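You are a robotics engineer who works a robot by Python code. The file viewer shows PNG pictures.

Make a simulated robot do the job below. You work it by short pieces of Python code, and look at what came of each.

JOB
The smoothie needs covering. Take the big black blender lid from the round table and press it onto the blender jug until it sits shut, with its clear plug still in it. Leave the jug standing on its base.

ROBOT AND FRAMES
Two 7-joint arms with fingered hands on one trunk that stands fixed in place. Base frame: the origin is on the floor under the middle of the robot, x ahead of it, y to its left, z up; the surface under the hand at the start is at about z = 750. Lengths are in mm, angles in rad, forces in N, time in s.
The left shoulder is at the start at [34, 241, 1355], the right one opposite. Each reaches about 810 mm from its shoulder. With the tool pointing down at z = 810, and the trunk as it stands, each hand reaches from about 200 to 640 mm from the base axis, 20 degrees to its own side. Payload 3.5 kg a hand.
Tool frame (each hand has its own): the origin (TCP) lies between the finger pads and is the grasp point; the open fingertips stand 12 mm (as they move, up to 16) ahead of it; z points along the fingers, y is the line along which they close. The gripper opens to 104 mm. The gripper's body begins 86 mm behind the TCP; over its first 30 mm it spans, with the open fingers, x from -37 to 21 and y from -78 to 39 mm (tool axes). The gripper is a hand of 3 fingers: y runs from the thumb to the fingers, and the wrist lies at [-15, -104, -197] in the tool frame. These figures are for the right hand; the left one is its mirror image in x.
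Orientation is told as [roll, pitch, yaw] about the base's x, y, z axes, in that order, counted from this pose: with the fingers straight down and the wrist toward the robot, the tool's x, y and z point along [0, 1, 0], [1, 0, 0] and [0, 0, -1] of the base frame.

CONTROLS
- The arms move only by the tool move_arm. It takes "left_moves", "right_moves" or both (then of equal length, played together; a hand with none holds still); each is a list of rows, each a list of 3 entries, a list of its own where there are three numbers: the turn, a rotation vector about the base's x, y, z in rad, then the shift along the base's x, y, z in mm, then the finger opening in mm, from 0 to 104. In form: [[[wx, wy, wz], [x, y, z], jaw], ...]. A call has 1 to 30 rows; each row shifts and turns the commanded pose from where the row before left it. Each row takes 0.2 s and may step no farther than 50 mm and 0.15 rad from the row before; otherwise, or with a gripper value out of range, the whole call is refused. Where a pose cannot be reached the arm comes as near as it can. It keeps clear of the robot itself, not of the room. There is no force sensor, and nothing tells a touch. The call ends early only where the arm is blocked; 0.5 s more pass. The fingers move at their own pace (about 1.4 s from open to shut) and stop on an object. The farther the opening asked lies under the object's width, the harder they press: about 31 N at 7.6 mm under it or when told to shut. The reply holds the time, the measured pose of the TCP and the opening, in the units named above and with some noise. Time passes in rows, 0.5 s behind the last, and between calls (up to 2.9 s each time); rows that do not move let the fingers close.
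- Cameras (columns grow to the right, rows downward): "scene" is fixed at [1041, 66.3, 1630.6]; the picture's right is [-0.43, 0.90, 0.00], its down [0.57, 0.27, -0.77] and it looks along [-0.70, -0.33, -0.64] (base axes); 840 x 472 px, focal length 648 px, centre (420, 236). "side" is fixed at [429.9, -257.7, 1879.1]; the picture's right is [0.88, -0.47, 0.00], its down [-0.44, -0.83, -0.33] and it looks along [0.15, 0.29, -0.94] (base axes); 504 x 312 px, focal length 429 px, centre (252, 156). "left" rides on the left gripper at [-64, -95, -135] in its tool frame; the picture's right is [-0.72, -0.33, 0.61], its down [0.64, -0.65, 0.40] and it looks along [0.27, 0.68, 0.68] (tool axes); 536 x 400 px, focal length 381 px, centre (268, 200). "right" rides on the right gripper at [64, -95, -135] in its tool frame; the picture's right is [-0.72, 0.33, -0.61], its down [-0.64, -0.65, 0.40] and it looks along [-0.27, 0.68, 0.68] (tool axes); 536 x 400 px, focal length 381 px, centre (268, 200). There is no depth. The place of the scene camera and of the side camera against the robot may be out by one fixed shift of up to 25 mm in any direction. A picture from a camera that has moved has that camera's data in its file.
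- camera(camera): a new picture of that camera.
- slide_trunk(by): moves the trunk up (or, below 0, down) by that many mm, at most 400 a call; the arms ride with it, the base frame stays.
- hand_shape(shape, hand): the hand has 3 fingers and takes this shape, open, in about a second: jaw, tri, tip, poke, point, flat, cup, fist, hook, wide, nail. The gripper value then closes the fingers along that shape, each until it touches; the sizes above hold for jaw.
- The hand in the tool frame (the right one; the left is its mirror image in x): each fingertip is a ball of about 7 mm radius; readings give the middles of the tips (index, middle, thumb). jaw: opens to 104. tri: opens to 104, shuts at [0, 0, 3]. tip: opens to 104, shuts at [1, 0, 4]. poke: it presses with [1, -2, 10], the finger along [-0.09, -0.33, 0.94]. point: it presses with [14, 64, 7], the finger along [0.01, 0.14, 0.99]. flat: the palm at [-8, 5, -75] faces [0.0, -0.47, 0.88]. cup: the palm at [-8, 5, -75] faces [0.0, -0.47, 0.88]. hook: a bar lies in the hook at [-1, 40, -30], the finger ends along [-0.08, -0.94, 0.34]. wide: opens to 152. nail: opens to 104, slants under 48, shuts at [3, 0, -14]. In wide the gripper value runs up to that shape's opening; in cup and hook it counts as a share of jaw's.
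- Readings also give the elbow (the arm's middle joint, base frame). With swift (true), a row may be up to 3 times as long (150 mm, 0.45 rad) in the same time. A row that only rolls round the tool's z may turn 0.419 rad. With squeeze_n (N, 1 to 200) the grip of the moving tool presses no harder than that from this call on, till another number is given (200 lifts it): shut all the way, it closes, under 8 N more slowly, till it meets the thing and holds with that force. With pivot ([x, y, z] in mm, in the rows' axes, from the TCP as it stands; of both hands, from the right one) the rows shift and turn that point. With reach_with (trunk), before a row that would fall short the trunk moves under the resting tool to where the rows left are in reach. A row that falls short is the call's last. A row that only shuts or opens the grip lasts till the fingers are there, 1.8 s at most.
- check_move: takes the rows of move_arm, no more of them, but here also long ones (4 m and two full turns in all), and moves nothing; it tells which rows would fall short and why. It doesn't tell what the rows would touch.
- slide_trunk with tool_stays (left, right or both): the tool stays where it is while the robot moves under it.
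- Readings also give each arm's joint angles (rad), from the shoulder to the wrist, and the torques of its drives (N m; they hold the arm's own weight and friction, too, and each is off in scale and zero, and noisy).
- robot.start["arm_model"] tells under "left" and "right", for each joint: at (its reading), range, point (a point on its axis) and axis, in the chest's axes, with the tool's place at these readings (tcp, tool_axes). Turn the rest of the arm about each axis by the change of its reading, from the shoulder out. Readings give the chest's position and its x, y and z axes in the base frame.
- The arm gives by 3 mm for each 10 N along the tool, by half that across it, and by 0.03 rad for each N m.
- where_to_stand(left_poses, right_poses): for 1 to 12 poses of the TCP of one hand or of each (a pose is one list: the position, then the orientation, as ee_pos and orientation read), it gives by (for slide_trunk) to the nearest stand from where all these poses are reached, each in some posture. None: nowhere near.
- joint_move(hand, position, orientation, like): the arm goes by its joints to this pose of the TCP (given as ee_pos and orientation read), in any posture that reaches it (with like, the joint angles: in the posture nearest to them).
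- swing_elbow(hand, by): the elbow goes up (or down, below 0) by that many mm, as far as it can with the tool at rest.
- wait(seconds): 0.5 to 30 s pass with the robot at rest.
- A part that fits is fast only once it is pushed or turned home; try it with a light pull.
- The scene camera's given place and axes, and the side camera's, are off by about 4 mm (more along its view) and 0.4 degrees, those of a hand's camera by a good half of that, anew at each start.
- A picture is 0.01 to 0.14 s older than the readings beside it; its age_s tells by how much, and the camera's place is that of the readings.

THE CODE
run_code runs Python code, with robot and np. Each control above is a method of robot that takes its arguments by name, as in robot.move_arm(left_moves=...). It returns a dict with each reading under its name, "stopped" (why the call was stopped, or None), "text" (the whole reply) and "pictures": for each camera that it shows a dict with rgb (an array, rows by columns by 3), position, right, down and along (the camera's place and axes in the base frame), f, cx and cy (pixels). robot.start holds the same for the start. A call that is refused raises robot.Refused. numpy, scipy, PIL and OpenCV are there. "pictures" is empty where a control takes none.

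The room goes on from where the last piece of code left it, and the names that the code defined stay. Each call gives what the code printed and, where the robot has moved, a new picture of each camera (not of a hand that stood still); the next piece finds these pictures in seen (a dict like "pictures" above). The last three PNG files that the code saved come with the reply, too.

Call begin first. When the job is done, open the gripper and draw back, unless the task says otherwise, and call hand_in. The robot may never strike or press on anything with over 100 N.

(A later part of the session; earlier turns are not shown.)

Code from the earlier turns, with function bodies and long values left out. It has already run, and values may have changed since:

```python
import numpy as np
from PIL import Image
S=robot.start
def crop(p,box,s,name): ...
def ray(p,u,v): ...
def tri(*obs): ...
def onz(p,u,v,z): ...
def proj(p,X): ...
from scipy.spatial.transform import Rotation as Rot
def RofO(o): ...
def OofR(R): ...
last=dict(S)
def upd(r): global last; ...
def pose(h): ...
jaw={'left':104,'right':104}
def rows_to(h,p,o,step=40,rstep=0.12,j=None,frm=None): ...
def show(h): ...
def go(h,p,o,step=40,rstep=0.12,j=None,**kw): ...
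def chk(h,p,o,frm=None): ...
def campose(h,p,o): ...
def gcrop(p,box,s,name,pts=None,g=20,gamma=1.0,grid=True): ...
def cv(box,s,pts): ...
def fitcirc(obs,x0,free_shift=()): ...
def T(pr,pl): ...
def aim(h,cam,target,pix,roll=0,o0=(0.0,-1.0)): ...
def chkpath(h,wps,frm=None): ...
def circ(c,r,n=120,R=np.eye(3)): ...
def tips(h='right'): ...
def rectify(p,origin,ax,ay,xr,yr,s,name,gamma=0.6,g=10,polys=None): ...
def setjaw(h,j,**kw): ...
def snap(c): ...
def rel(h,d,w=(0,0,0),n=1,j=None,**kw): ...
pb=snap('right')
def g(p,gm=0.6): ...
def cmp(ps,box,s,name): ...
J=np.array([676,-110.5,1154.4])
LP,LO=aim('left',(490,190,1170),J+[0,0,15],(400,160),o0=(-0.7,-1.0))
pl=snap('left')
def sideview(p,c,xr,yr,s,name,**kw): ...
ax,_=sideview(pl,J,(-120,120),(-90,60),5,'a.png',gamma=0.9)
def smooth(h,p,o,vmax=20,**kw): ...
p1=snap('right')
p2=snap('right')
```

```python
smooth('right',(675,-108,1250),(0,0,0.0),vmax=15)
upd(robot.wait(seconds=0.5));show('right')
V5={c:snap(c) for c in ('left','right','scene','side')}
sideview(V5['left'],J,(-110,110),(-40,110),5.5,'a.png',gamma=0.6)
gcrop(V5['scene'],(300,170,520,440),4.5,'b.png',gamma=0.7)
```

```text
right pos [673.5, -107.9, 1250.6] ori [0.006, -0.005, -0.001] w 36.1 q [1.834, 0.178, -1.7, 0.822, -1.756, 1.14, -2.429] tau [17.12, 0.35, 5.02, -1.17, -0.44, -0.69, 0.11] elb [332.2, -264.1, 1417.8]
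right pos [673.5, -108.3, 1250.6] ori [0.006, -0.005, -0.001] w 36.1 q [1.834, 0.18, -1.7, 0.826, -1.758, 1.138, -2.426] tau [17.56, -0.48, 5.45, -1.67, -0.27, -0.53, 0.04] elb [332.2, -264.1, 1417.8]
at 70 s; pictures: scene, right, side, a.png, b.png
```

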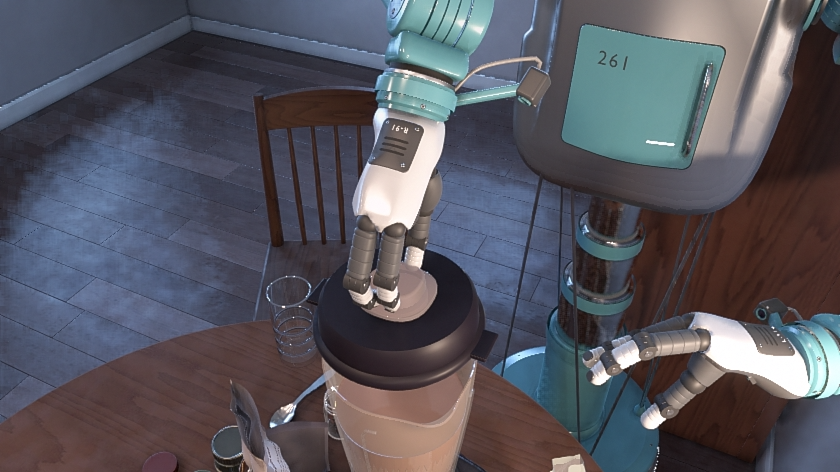

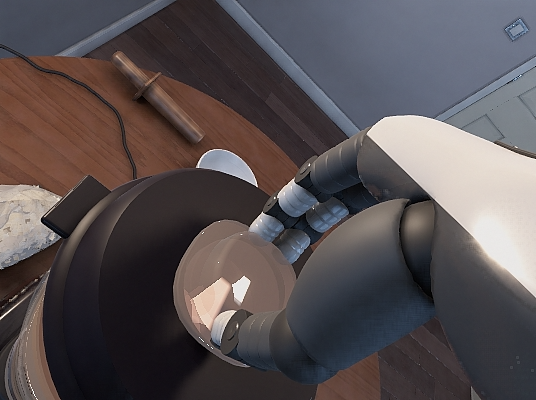

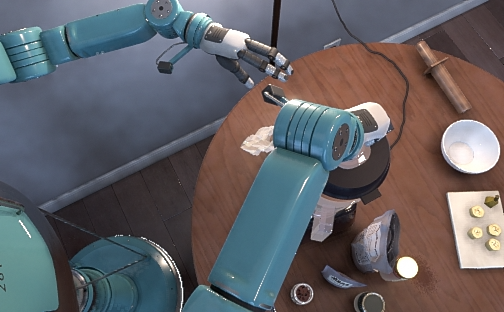

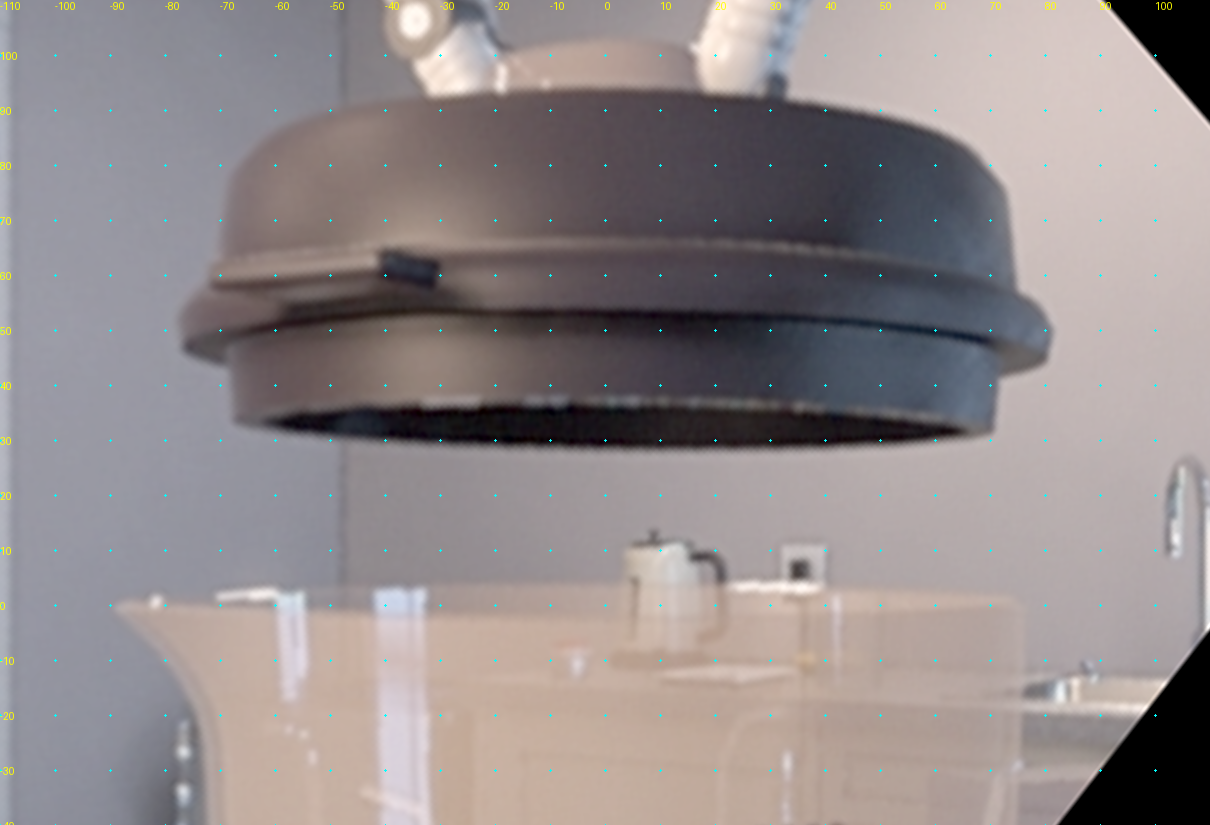

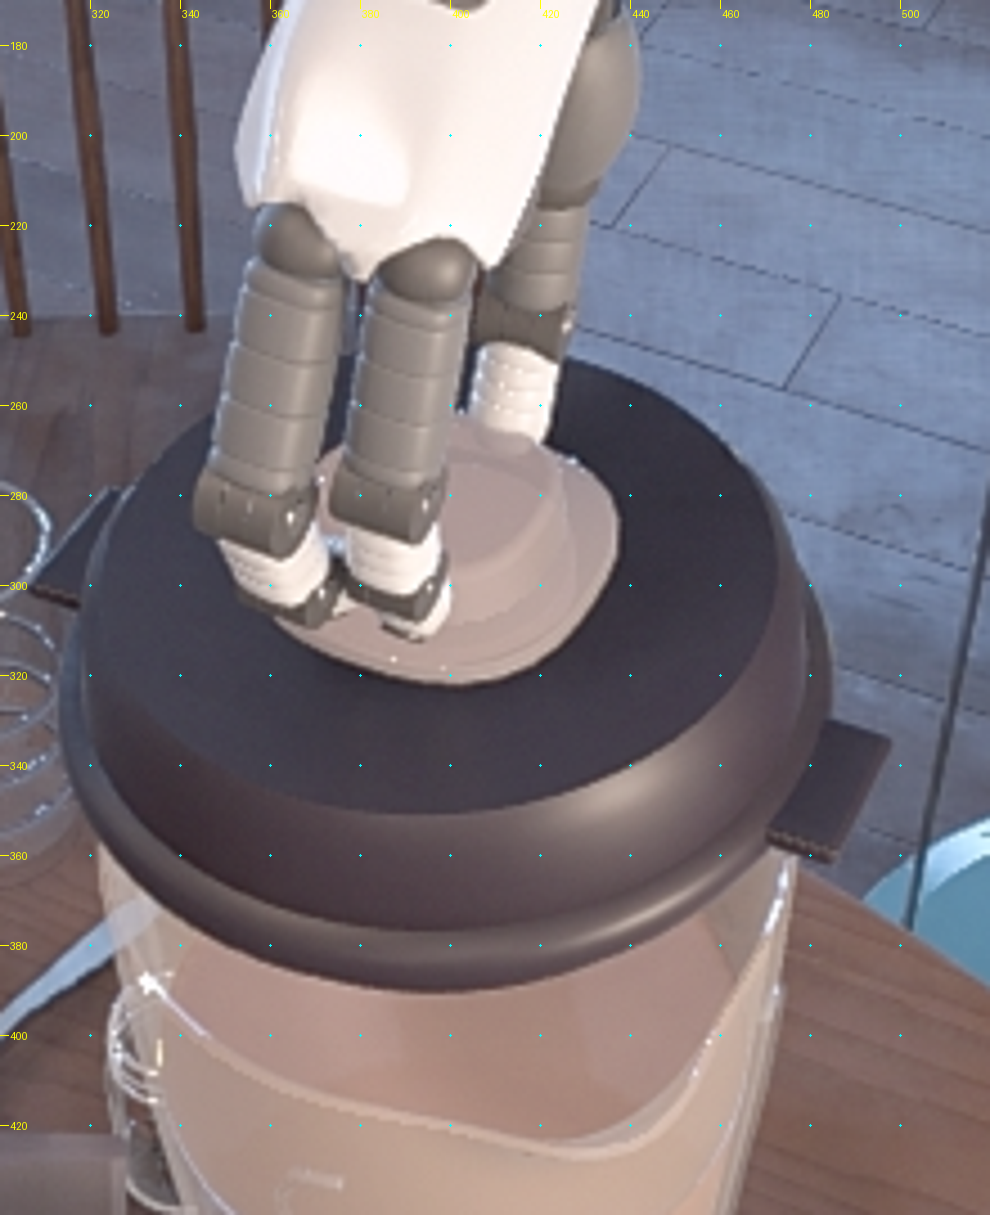

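```python
rel('right',(1.2,0.8,-25),w=(-0.013,0.007,0),n=6)
upd(robot.wait(seconds=0.5));show('right')
V6={c:snap(c) for c in ('left','right','scene','side')}
sideview(V6['left'],J,(-110,110),(-40,90),5.5,'a.png',gamma=0.6)
gcrop(V6['scene'],(300,250,510,450),5,'b.png',gamma=0.7)
```

```text
right pos [676.9, -107.4, 1225.0] ori [0.0, 0.002, 0.001] w 36.1 q [1.796, 0.178, -1.716, 0.827, -1.775, 1.107, -2.41] tau [17.23, 0.28, 5.23, -1.14, -0.43, -0.66, 0.13] elb [331.8, -264.5, 1403.9]
right pos [676.9, -107.3, 1225.2] ori [0.0, 0.002, 0.001] w 36.1 q [1.796, 0.178, -1.716, 0.827, -1.775, 1.107, -2.41] tau [17.39, -0.56, 5.28, -1.77, -0.33, -0.5, 0.02] elb [331.8, -264.5, 1403.9]
at 72 s; pictures: scene, right, side, a.png, b.png
```

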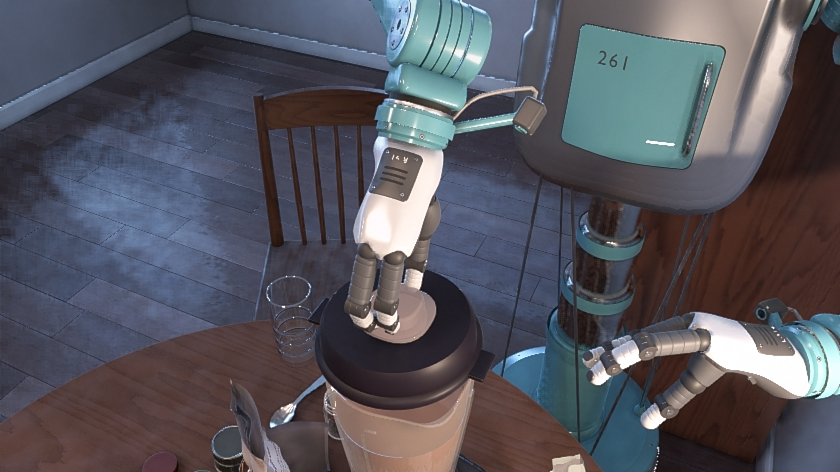

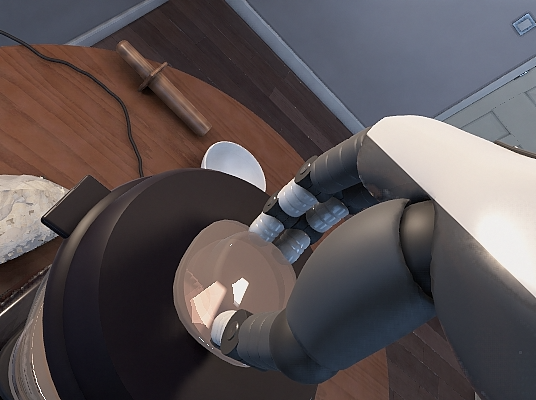

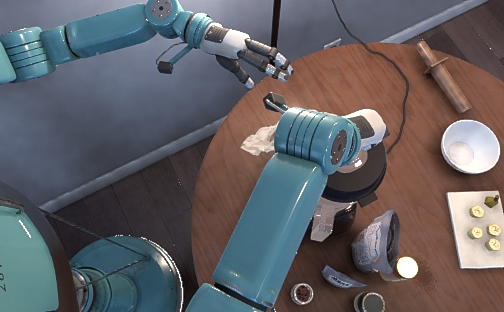

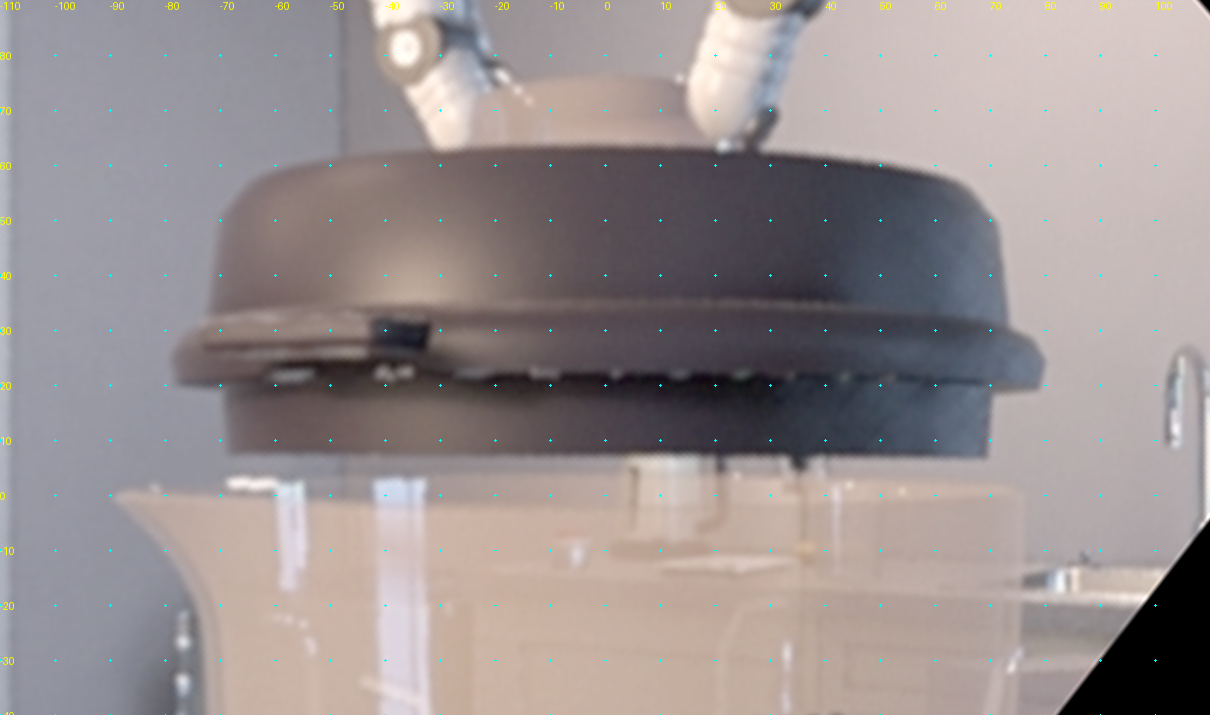

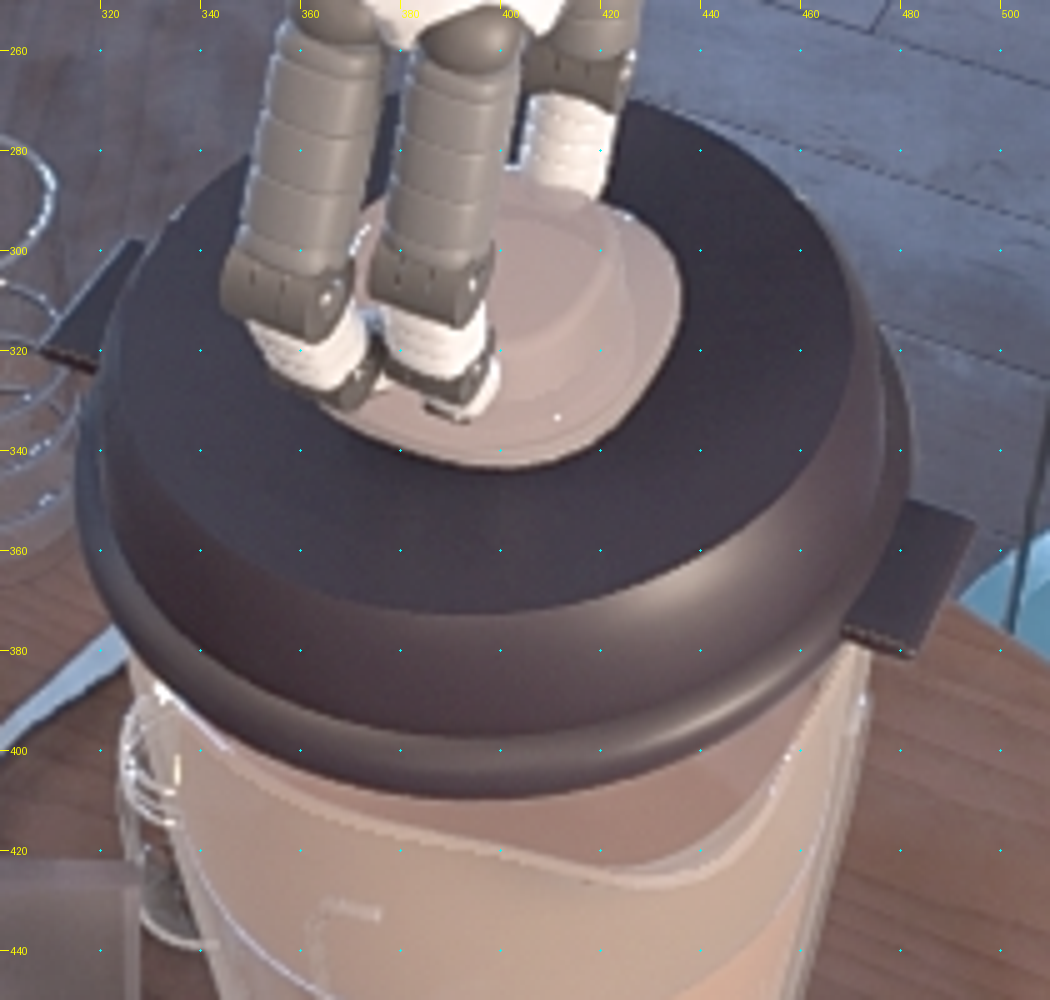

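```python
def stack(ims,name,cols=1):
    W,H=ims[0].size;rows=(len(ims)+cols-1)//cols
    o=Image.new('RGB',(cols*W,rows*H))
    for i,im in enumerate(ims): o.paste(im,((i%cols)*W,(i//cols)*H))
    o.save(name)
ims=[]
for dz in (-10,-5,-4):
    rel('right',(0,0,dz),n=4)
    ims.append(sideview(snap('left'),J,(-110,110),(-25,45),5.5,None,gamma=0.6)[1])
stack(ims,'a.png');print(last['right_fingertips'])
```

```text
right pos [676.1, -108.7, 1213.8] ori [-0.009, 0.005, 0.0] w 36.1 q [1.778, 0.178, -1.724, 0.829, -1.785, 1.094, -2.403] tau [17.16, -0.3, 5.37, -1.67, -0.31, -0.57, 0.05] elb [331.9, -268.6, 1399.1]
right pos [676.3, -107.4, 1210.8] ori [-0.009, 0.005, 0.0] w 36.1 q [1.773, 0.175, -1.728, 0.829, -1.789, 1.089, -2.398] tau [17.15, -0.44, 5.44, -1.62, -0.38, -0.63, 0.05] elb [335.1, -267.3, 1397.0]
right pos [676.4, -108.7, 1205.5] ori [-0.009, 0.005, -0.002] w 36.1 q [1.768, 0.182, -1.73, 0.838, -1.794, 1.084, -2.393] tau [17.07, -0.43, 4.76, -1.16, -0.4, -0.52, 0.11] elb [331.5, -267.5, 1398.1]
[[4.6, 27.7, 3.6], [-11.7, 29.3, 4.1], [1.0, -25.0, 2.3]]
at 75 s; pictures: scene, right, side, a.png
```

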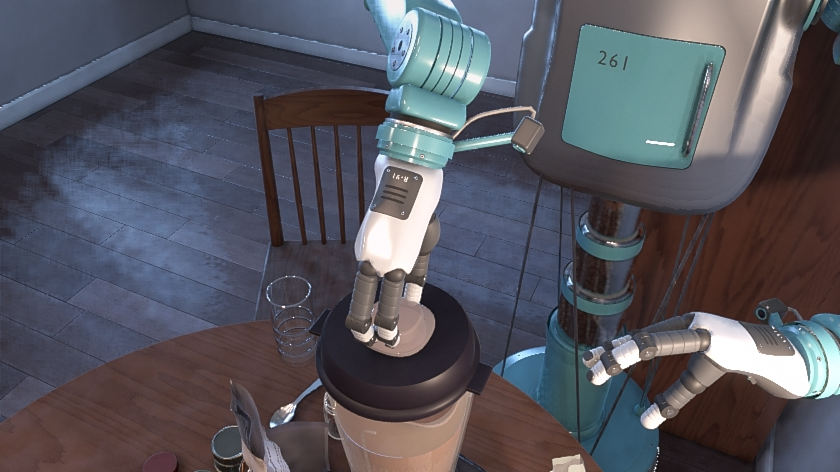

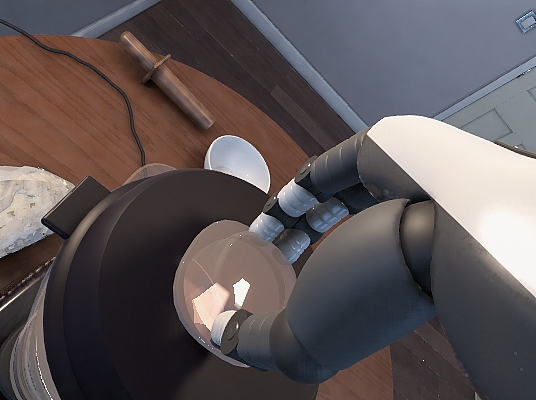

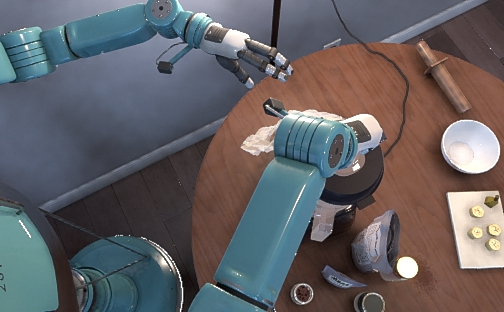

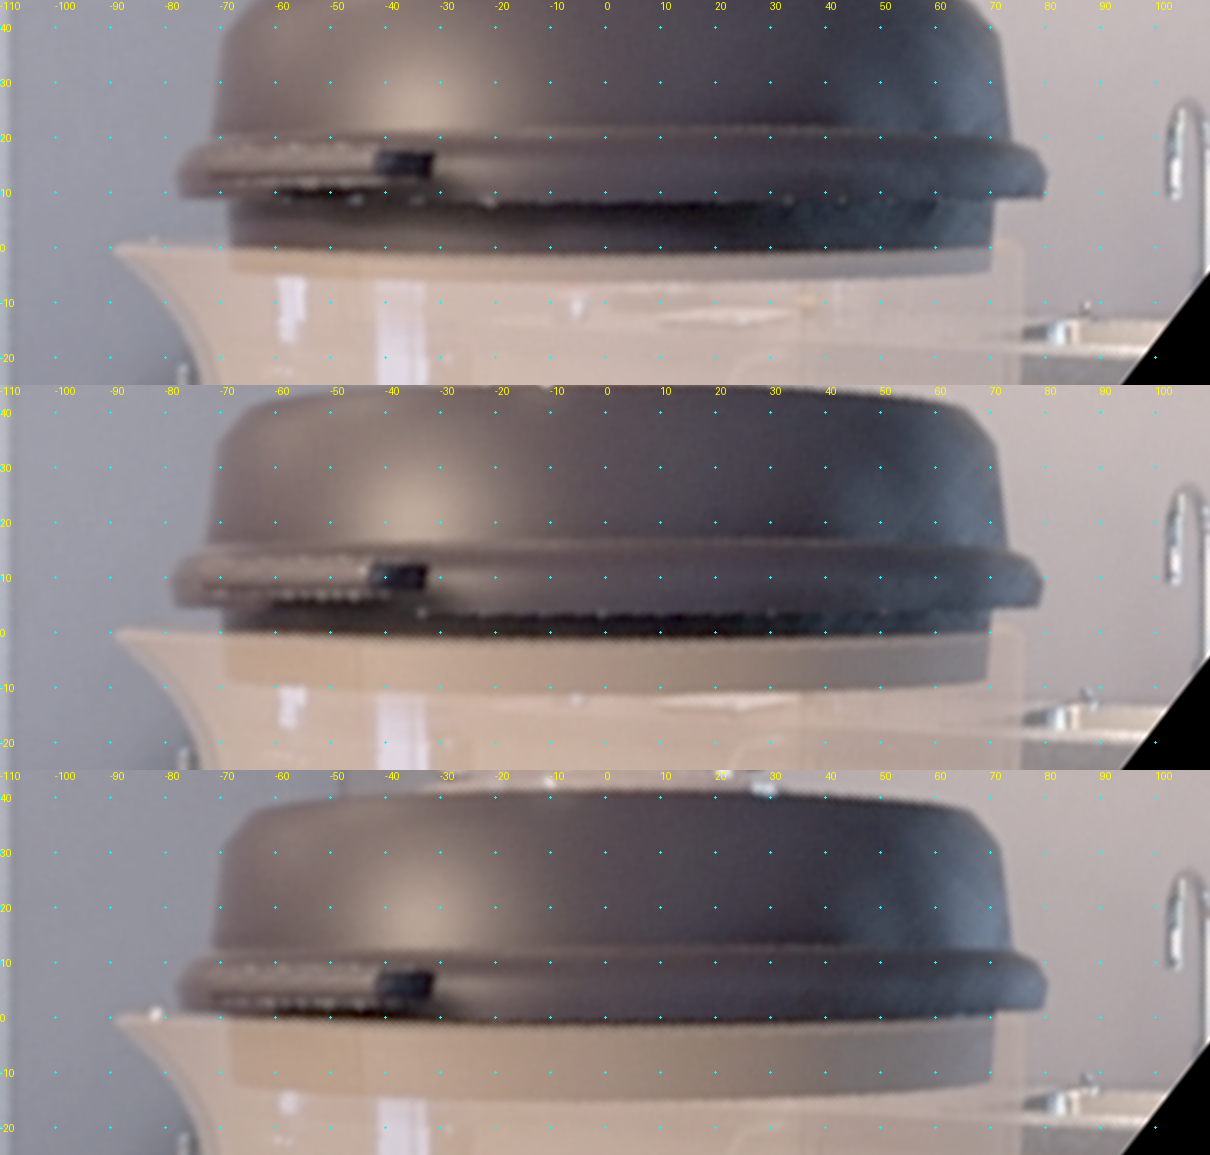

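```python
ims=[];tot=0
for dz in (-2,-3,-3,-3):
    r=rel('right',(0,0,dz),n=3);tot+=dz
    print('   cmd',tot,'F~',round((17.2-last['right_joint torques'][0])/0.64,1),last['right_fingertips'])
    ims.append(sideview(snap('left'),J,(-110,110),(-20,75),3.6,None,gamma=0.6)[1])
    if r['stopped']: break
stack(ims,'a.png',2)
```

```text
right pos [674.5, -107.7, 1205.7] ori [-0.007, 0.001, -0.001] w 36.1 q [1.766, 0.178, -1.731, 0.834, -1.796, 1.08, -2.391] tau [14.28, -0.75, 4.44, -1.38, -0.1, -0.54, 0.02] elb [334.5, -265.1, 1395.6]
   cmd -2 F~ 4.6 [[5.2, 27.1, 4.0], [-12.3, 28.0, 5.0], [1.0, -25.0, 2.3]]
right pos [674.4, -107.6, 1205.4] ori [-0.007, -0.001, -0.001] w 36.3 q [1.766, 0.182, -1.733, 0.843, -1.799, 1.079, -2.384] tau [12.25, -0.24, 3.7, -1.07, 0.2, -0.04, -0.01] elb [331.7, -266.9, 1396.7]
   cmd -5 F~ 7.7 [[5.2, 27.1, 4.0], [-12.3, 28.0, 5.0], [1.0, -25.0, 2.3]]
right pos [674.5, -107.6, 1205.2] ori [-0.005, -0.003, -0.001] w 36.3 q [1.766, 0.183, -1.733, 0.845, -1.801, 1.075, -2.382] tau [9.12, -0.07, 2.15, -0.17, 0.35, 0.14, 0.08] elb [334.2, -267.4, 1398.2]
   cmd -8 F~ 12.6 [[5.2, 27.1, 4.0], [-11.4, 27.9, 2.9], [1.0, -25.0, 2.3]]
right pos [676.0, -107.9, 1204.2] ori [-0.006, -0.006, -0.002] w 36.4 q [1.765, 0.185, -1.733, 0.846, -1.805, 1.072, -2.381] tau [6.35, 0.11, 1.26, -0.74, 0.57, 0.49, -0.06] elb [334.8, -267.9, 1394.5]
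   cmd -11 F~ 17.0 [[5.2, 27.1, 4.0], [-11.4, 27.9, 2.9], [1.0, -25.0, 2.3]]
at 78 s; pictures: scene, side, a.png
```

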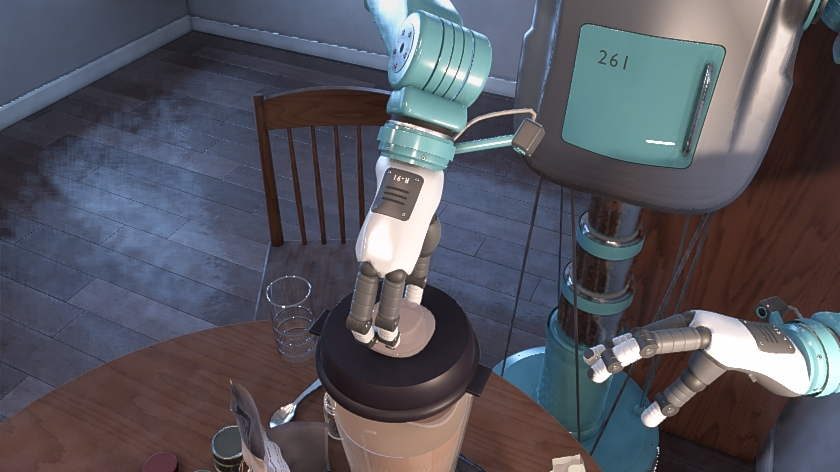

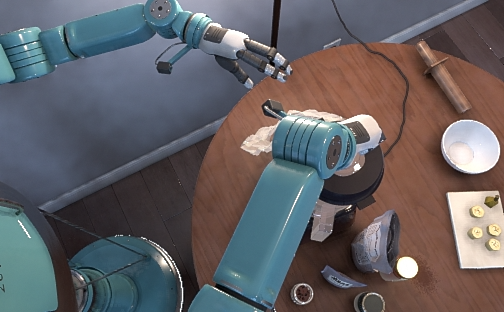

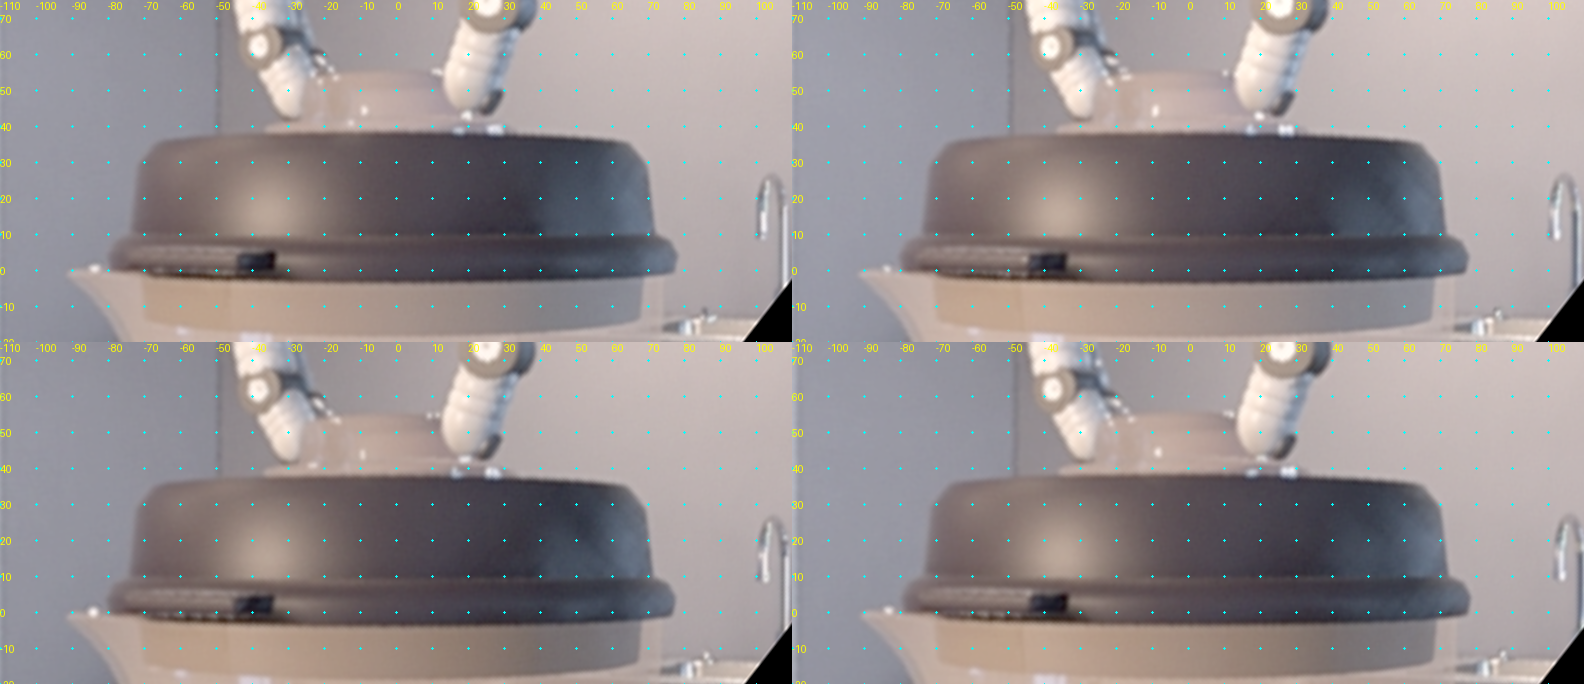

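```python
ims=[]
for dz in (-3,-3,-3,-3):
    r=rel('right',(0,0,dz),n=3);tot+=dz
    F=(17.2-last['right_joint torques'][0])/0.64
    print('   cmd',tot,'F~',round(F,1),last['right_fingertips'],last['chest position'])
    ims.append(sideview(snap('left'),J,(-110,110),(-20,75),3.6,None,gamma=0.6)[1])
    if r['stopped'] or F>40: break
stack(ims,'a.png',2)
```

```text
right pos [675.9, -107.9, 1204.0] ori [-0.003, -0.011, -0.003] w 36.3 q [1.763, 0.185, -1.735, 0.85, -1.808, 1.068, -2.375] tau [3.79, -1.1, 0.16, 0.14, 1.03, 0.86, -0.07] elb [334.8, -267.9, 1394.5]
   cmd -14 F~ 21.0 [[5.2, 27.1, 4.0], [-11.4, 27.9, 2.9], [1.0, -25.0, 2.3]] [12.1, 1.2, 1354.3]
right pos [676.1, -108.1, 1203.8] ori [-0.001, -0.013, -0.005] w 36.3 q [1.761, 0.183, -1.735, 0.843, -1.808, 1.065, -2.375] tau [0.98, -2.24, -0.85, 0.36, 1.02, 0.6, -0.07] elb [331.6, -268.3, 1393.6]
   cmd -17 F~ 25.3 [[6.2, 27.2, 3.9], [-11.2, 28.0, 3.6], [1.0, -25.0, 2.3]] [11.2, 0.5, 1354.5]
right pos [675.9, -108.1, 1203.8] ori [-0.002, -0.015, -0.005] w 36.6 q [1.761, 0.188, -1.735, 0.852, -1.812, 1.063, -2.368] tau [-2.01, -1.35, -2.36, 1.32, 1.42, 1.35, -0.15] elb [332.2, -267.2, 1396.4]
   cmd -20 F~ 30.0 [[6.2, 27.2, 3.9], [-11.2, 28.0, 3.6], [1.0, -25.0, 2.3]] [11.1, 0.7, 1354.5]
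right pos [675.8, -108.1, 1203.7] ori [0.0, -0.015, -0.005] w 36.2 q [1.759, 0.185, -1.733, 0.845, -1.81, 1.061, -2.372] tau [-4.65, -2.76, -3.06, 1.35, 1.8, 1.5, -0.25] elb [333.2, -267.8, 1395.2]
   cmd -23 F~ 34.1 [[6.0, 28.9, 4.5], [-11.2, 28.0, 3.6], [-1.6, -25.1, 3.2]] [10.3, 0.4, 1354.9]
at 81 s; pictures: scene, side, a.png
```

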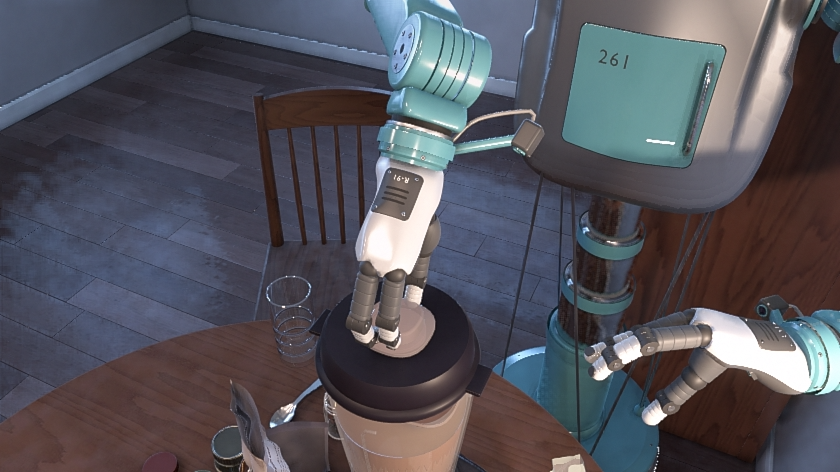

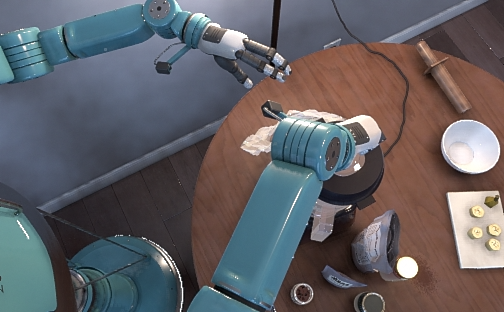

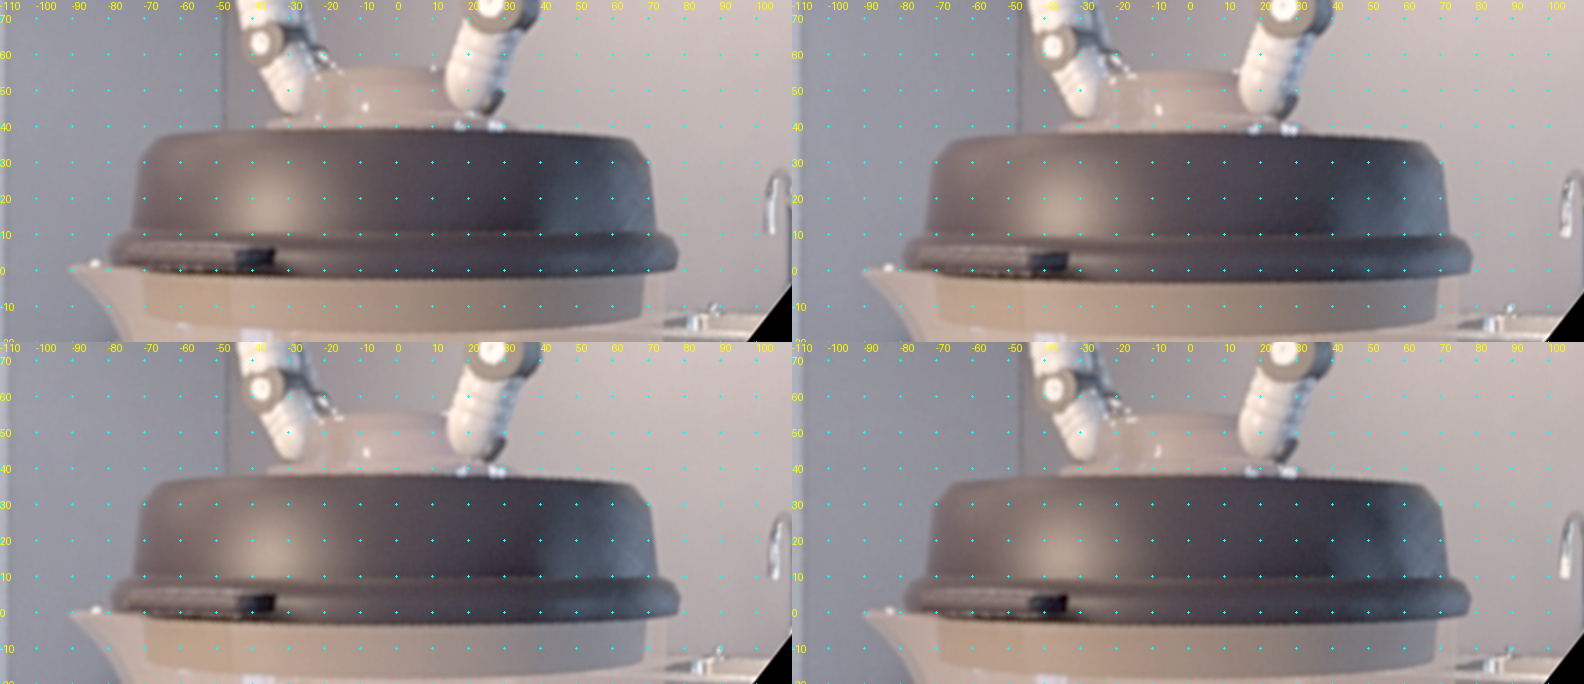

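```python
ims=[]
for dz,n in ((21,7),(2,2),(2,2),(2,2)):
    r=rel('right',(0,0,dz),n=n);tot+=dz
    F=(17.2-last['right_joint torques'][0])/0.64
    print('   cmd',tot,'F~',round(F,1),last['right_fingertips'],last['chest position'])
    ims.append(sideview(snap('left'),J,(-110,110),(-20,75),3.6,None,gamma=0.6)[1])
    if r['stopped']: break
stack(ims,'a.png',2)
```

```text
right pos [676.2, -108.5, 1206.3] ori [-0.006, 0.001, -0.004] w 36.2 q [1.768, 0.183, -1.731, 0.845, -1.799, 1.082, -2.382] tau [14.59, 0.11, 3.9, -1.04, -0.19, -0.24, 0.04] elb [332.8, -269.3, 1394.1]
   cmd -2 F~ 4.1 [[6.2, 26.9, 3.6], [-11.2, 28.0, 3.6], [0.4, -24.9, 2.8]] [13.9, -0.2, 1353.8]
right pos [676.0, -108.5, 1206.6] ori [-0.005, 0.005, -0.004] w 36.1 q [1.768, 0.183, -1.731, 0.845, -1.798, 1.084, -2.382] tau [16.58, -1.22, 4.87, -0.61, -0.14, -0.34, 0.07] elb [332.9, -265.7, 1394.8]
   cmd 0 F~ 1.0 [[5.8, 27.9, 4.5], [-11.2, 28.0, 3.6], [0.4, -24.9, 2.8]] [14.1, -0.2, 1353.9]
right pos [676.1, -108.2, 1207.3] ori [-0.007, 0.003, 0.001] w 36.1 q [1.77, 0.182, -1.73, 0.841, -1.796, 1.086, -2.389] tau [17.71, -0.64, 5.75, -1.65, -0.27, -0.46, 0.0] elb [329.8, -267.2, 1397.5]
   cmd 2 F~ -0.8 [[6.7, 27.0, 3.7], [-11.2, 29.1, 2.8], [-0.3, -25.1, 2.9]] [14.3, -0.3, 1353.9]
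right pos [674.8, -106.8, 1208.5] ori [-0.007, 0.004, 0.001] w 36.1 q [1.772, 0.18, -1.728, 0.836, -1.792, 1.089, -2.395] tau [17.63, -0.5, 5.32, -1.7, -0.31, -0.48, 0.03] elb [334.3, -264.8, 1399.4]
   cmd 4 F~ -0.7 [[6.7, 27.0, 3.7], [-11.2, 29.1, 2.8], [-0.3, -25.1, 2.9]] [14.3, -0.2, 1353.9]
at 85 s; pictures: scene, right, left, side, a.png
```

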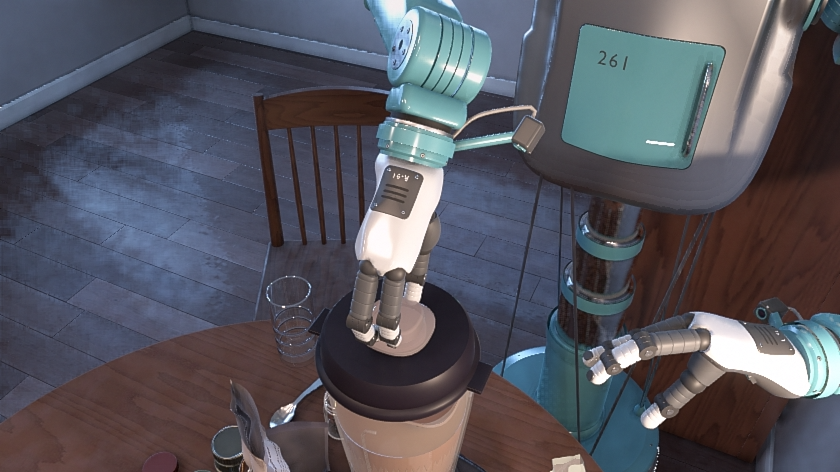

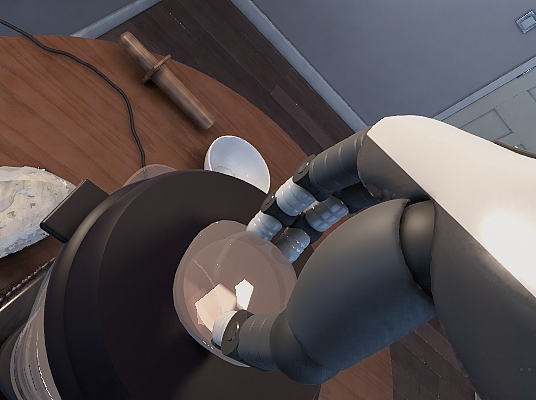

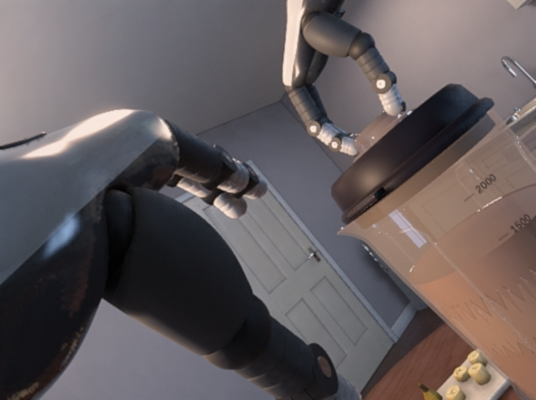

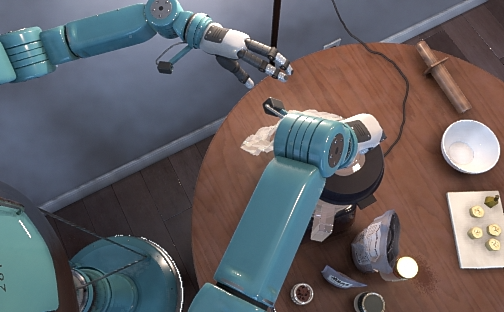

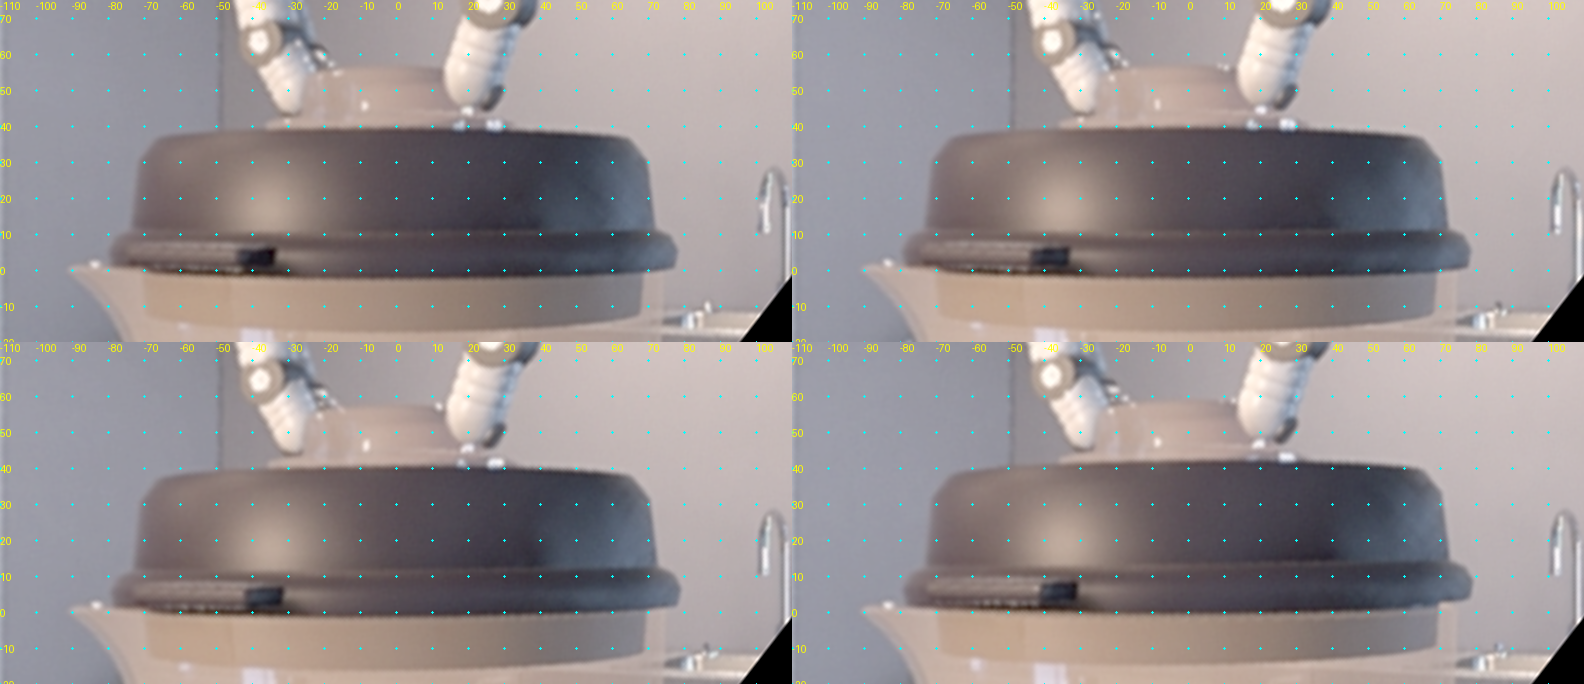

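```python
AM=S['arm_model']
def fk(h,q,chp,cha):
    m=AM[h];pts=np.array(m['point'],float);axs=np.array(m['axis'],float);tcp=np.array(m['tcp'],float);dq=np.array(q)-np.array(m['at'])
    for i in range(7):
        Rr=Rot.from_rotvec(axs[i]/np.linalg.norm(axs[i])*dq[i]).as_matrix();c=pts[i].copy()
        pts[i+1:]=(pts[i+1:]-c)@Rr.T+c;axs[i+1:]=axs[i+1:]@Rr.T;tcp=Rr@(tcp-c)+c
    C=np.array(cha).T
    return pts@C.T+chp,axs@C.T,C@tcp+chp
pts,axs,tcp=fk('right',last['right_joint angles'],np.array(last['chest position']),last['chest axes'])
print(tcp,last['right_ee_pos'])
Jv=np.cross(axs,(tcp-pts)/1000);Jw=axs
np.set_printoptions(precision=2,suppress=True)
print('lever for Fz',Jv[:,2])
t0=np.array([17.2,-0.45,5.3,-1.55,-0.35,-0.55,0.06])
for t in ([6.35, 0.11, 1.26, -0.74, 0.57, 0.49, -0.06],[0.98, -2.24, -0.85, 0.36, 1.02, 0.6, -0.07],[-2.01, -1.35, -2.36, 1.32, 1.42, 1.35, -0.15],[-4.65, -2.76, -3.06, 1.35, 1.8, 1.5, -0.25]):
    d=np.array(t)-t0;w=1/np.array([.5,.5,.4,.4,.15,.15,.07])
    f=np.linalg.lstsq(Jv*w[:,None],-d*w,rcond=None)[0]
    A=np.c_[Jv,Jw];f6=np.linalg.lstsq(A*w[:,None],-d*w,rcond=None)[0]
    print('F',f,'res',d+Jv@f,'F6',f6,'per joint',-d/Jv[:,2])
```

```text
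[ 675.7 -108.7 1208.6] [674.8, -106.8, 1208.5]
lever for Fz [ 0.64  0.02  0.24 -0.07 -0.05 -0.08  0.01]
F [-1.91 -0.23 17.27] res [-0.05  0.82  0.09 -0.18  0.22 -0.09  0.  ] F6 [-0.86  1.73 17.33 -0.58  0.11 -0.33] per joint [ 16.92 -26.36  16.62  11.01  17.88  12.54  13.67]
F [-4.28 -2.75 26.61] res [ 0.23 -0.11 -0.37 -0.11  0.07 -0.05 -0.05] F6 [-6.25 -3.18 26.41  0.07 -0.43 -0.05] per joint [25.29 84.27 25.29 25.96 26.62 13.86 14.81]
F [-2.02 -1.8  30.97] res [ 0.36  0.59 -0.58  0.41  0.13 -0.12 -0.03] F6 [ 4.81  1.06 31.69 -0.65  1.43 -0.29] per joint [29.95 42.37 31.5  39.01 34.39 22.9  23.92]
F [-2.18 -2.88 35.08] res [ 0.33 -0.09 -0.54 -0.17  0.15 -0.12 -0.13] F6 [-5.44 -3.3  34.76  0.03 -0.72 -0.21] per joint [ 34.07 108.75  34.38  39.42  41.78  24.71  35.32]
at 85 s; pictures: none, as the robot has not moved
```

```python
def force():
    pts,axs,tcp=fk('right',last['right_joint angles'],np.array(last['chest position']),last['chest axes'])
    Jv=np.cross(axs,(tcp-pts)/1000);d=np.array(last['right_joint torques'])-t0;w=1/np.array([.5,.5,.4,.4,.15,.15,.07])
    return np.linalg.lstsq(Jv*w[:,None],-d*w,rcond=None)[0]
ims=[]
for dz in (2,2,2):
    r=rel('right',(0,0,dz),n=2);tot+=dz;F=force()
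    print('   cmd',tot,'F',F)
    ims.append(sideview(snap('left'),J,(-110,110),(-20,45),5.5,None,gamma=0.6)[1])
    if r['stopped'] or F[2]<-3.5: break
stack(ims,'a.png',1)
```

```text
right pos [676.1, -106.5, 1211.1] ori [-0.007, 0.004, 0.001] w 36.1 q [1.775, 0.178, -1.726, 0.833, -1.789, 1.091, -2.398] tau [17.98, -0.38, 5.8, -1.61, -0.29, -0.45, 0.03] elb [334.3, -264.8, 1399.4]
   cmd 6 F [ 1.47  0.3  -1.7 ]
right pos [677.1, -108.2, 1211.6] ori [-0.007, 0.004, -0.001] w 36.1 q [1.777, 0.175, -1.724, 0.826, -1.787, 1.094, -2.403] tau [17.87, -0.48, 5.55, -1.61, -0.28, -0.48, 0.04] elb [333.5, -265.9, 1398.4]
   cmd 8 F [ 1.14  0.18 -1.28]
right pos [676.7, -108.4, 1215.0] ori [-0.007, 0.004, -0.001] w 36.1 q [1.78, 0.176, -1.723, 0.824, -1.784, 1.096, -2.407] tau [17.64, -0.49, 5.43, -1.66, -0.3, -0.49, 0.05] elb [330.8, -266.4, 1401.3]
   cmd 10 F [ 0.76  0.16 -0.82]
at 87 s; pictures: scene, right, side, a.png
```

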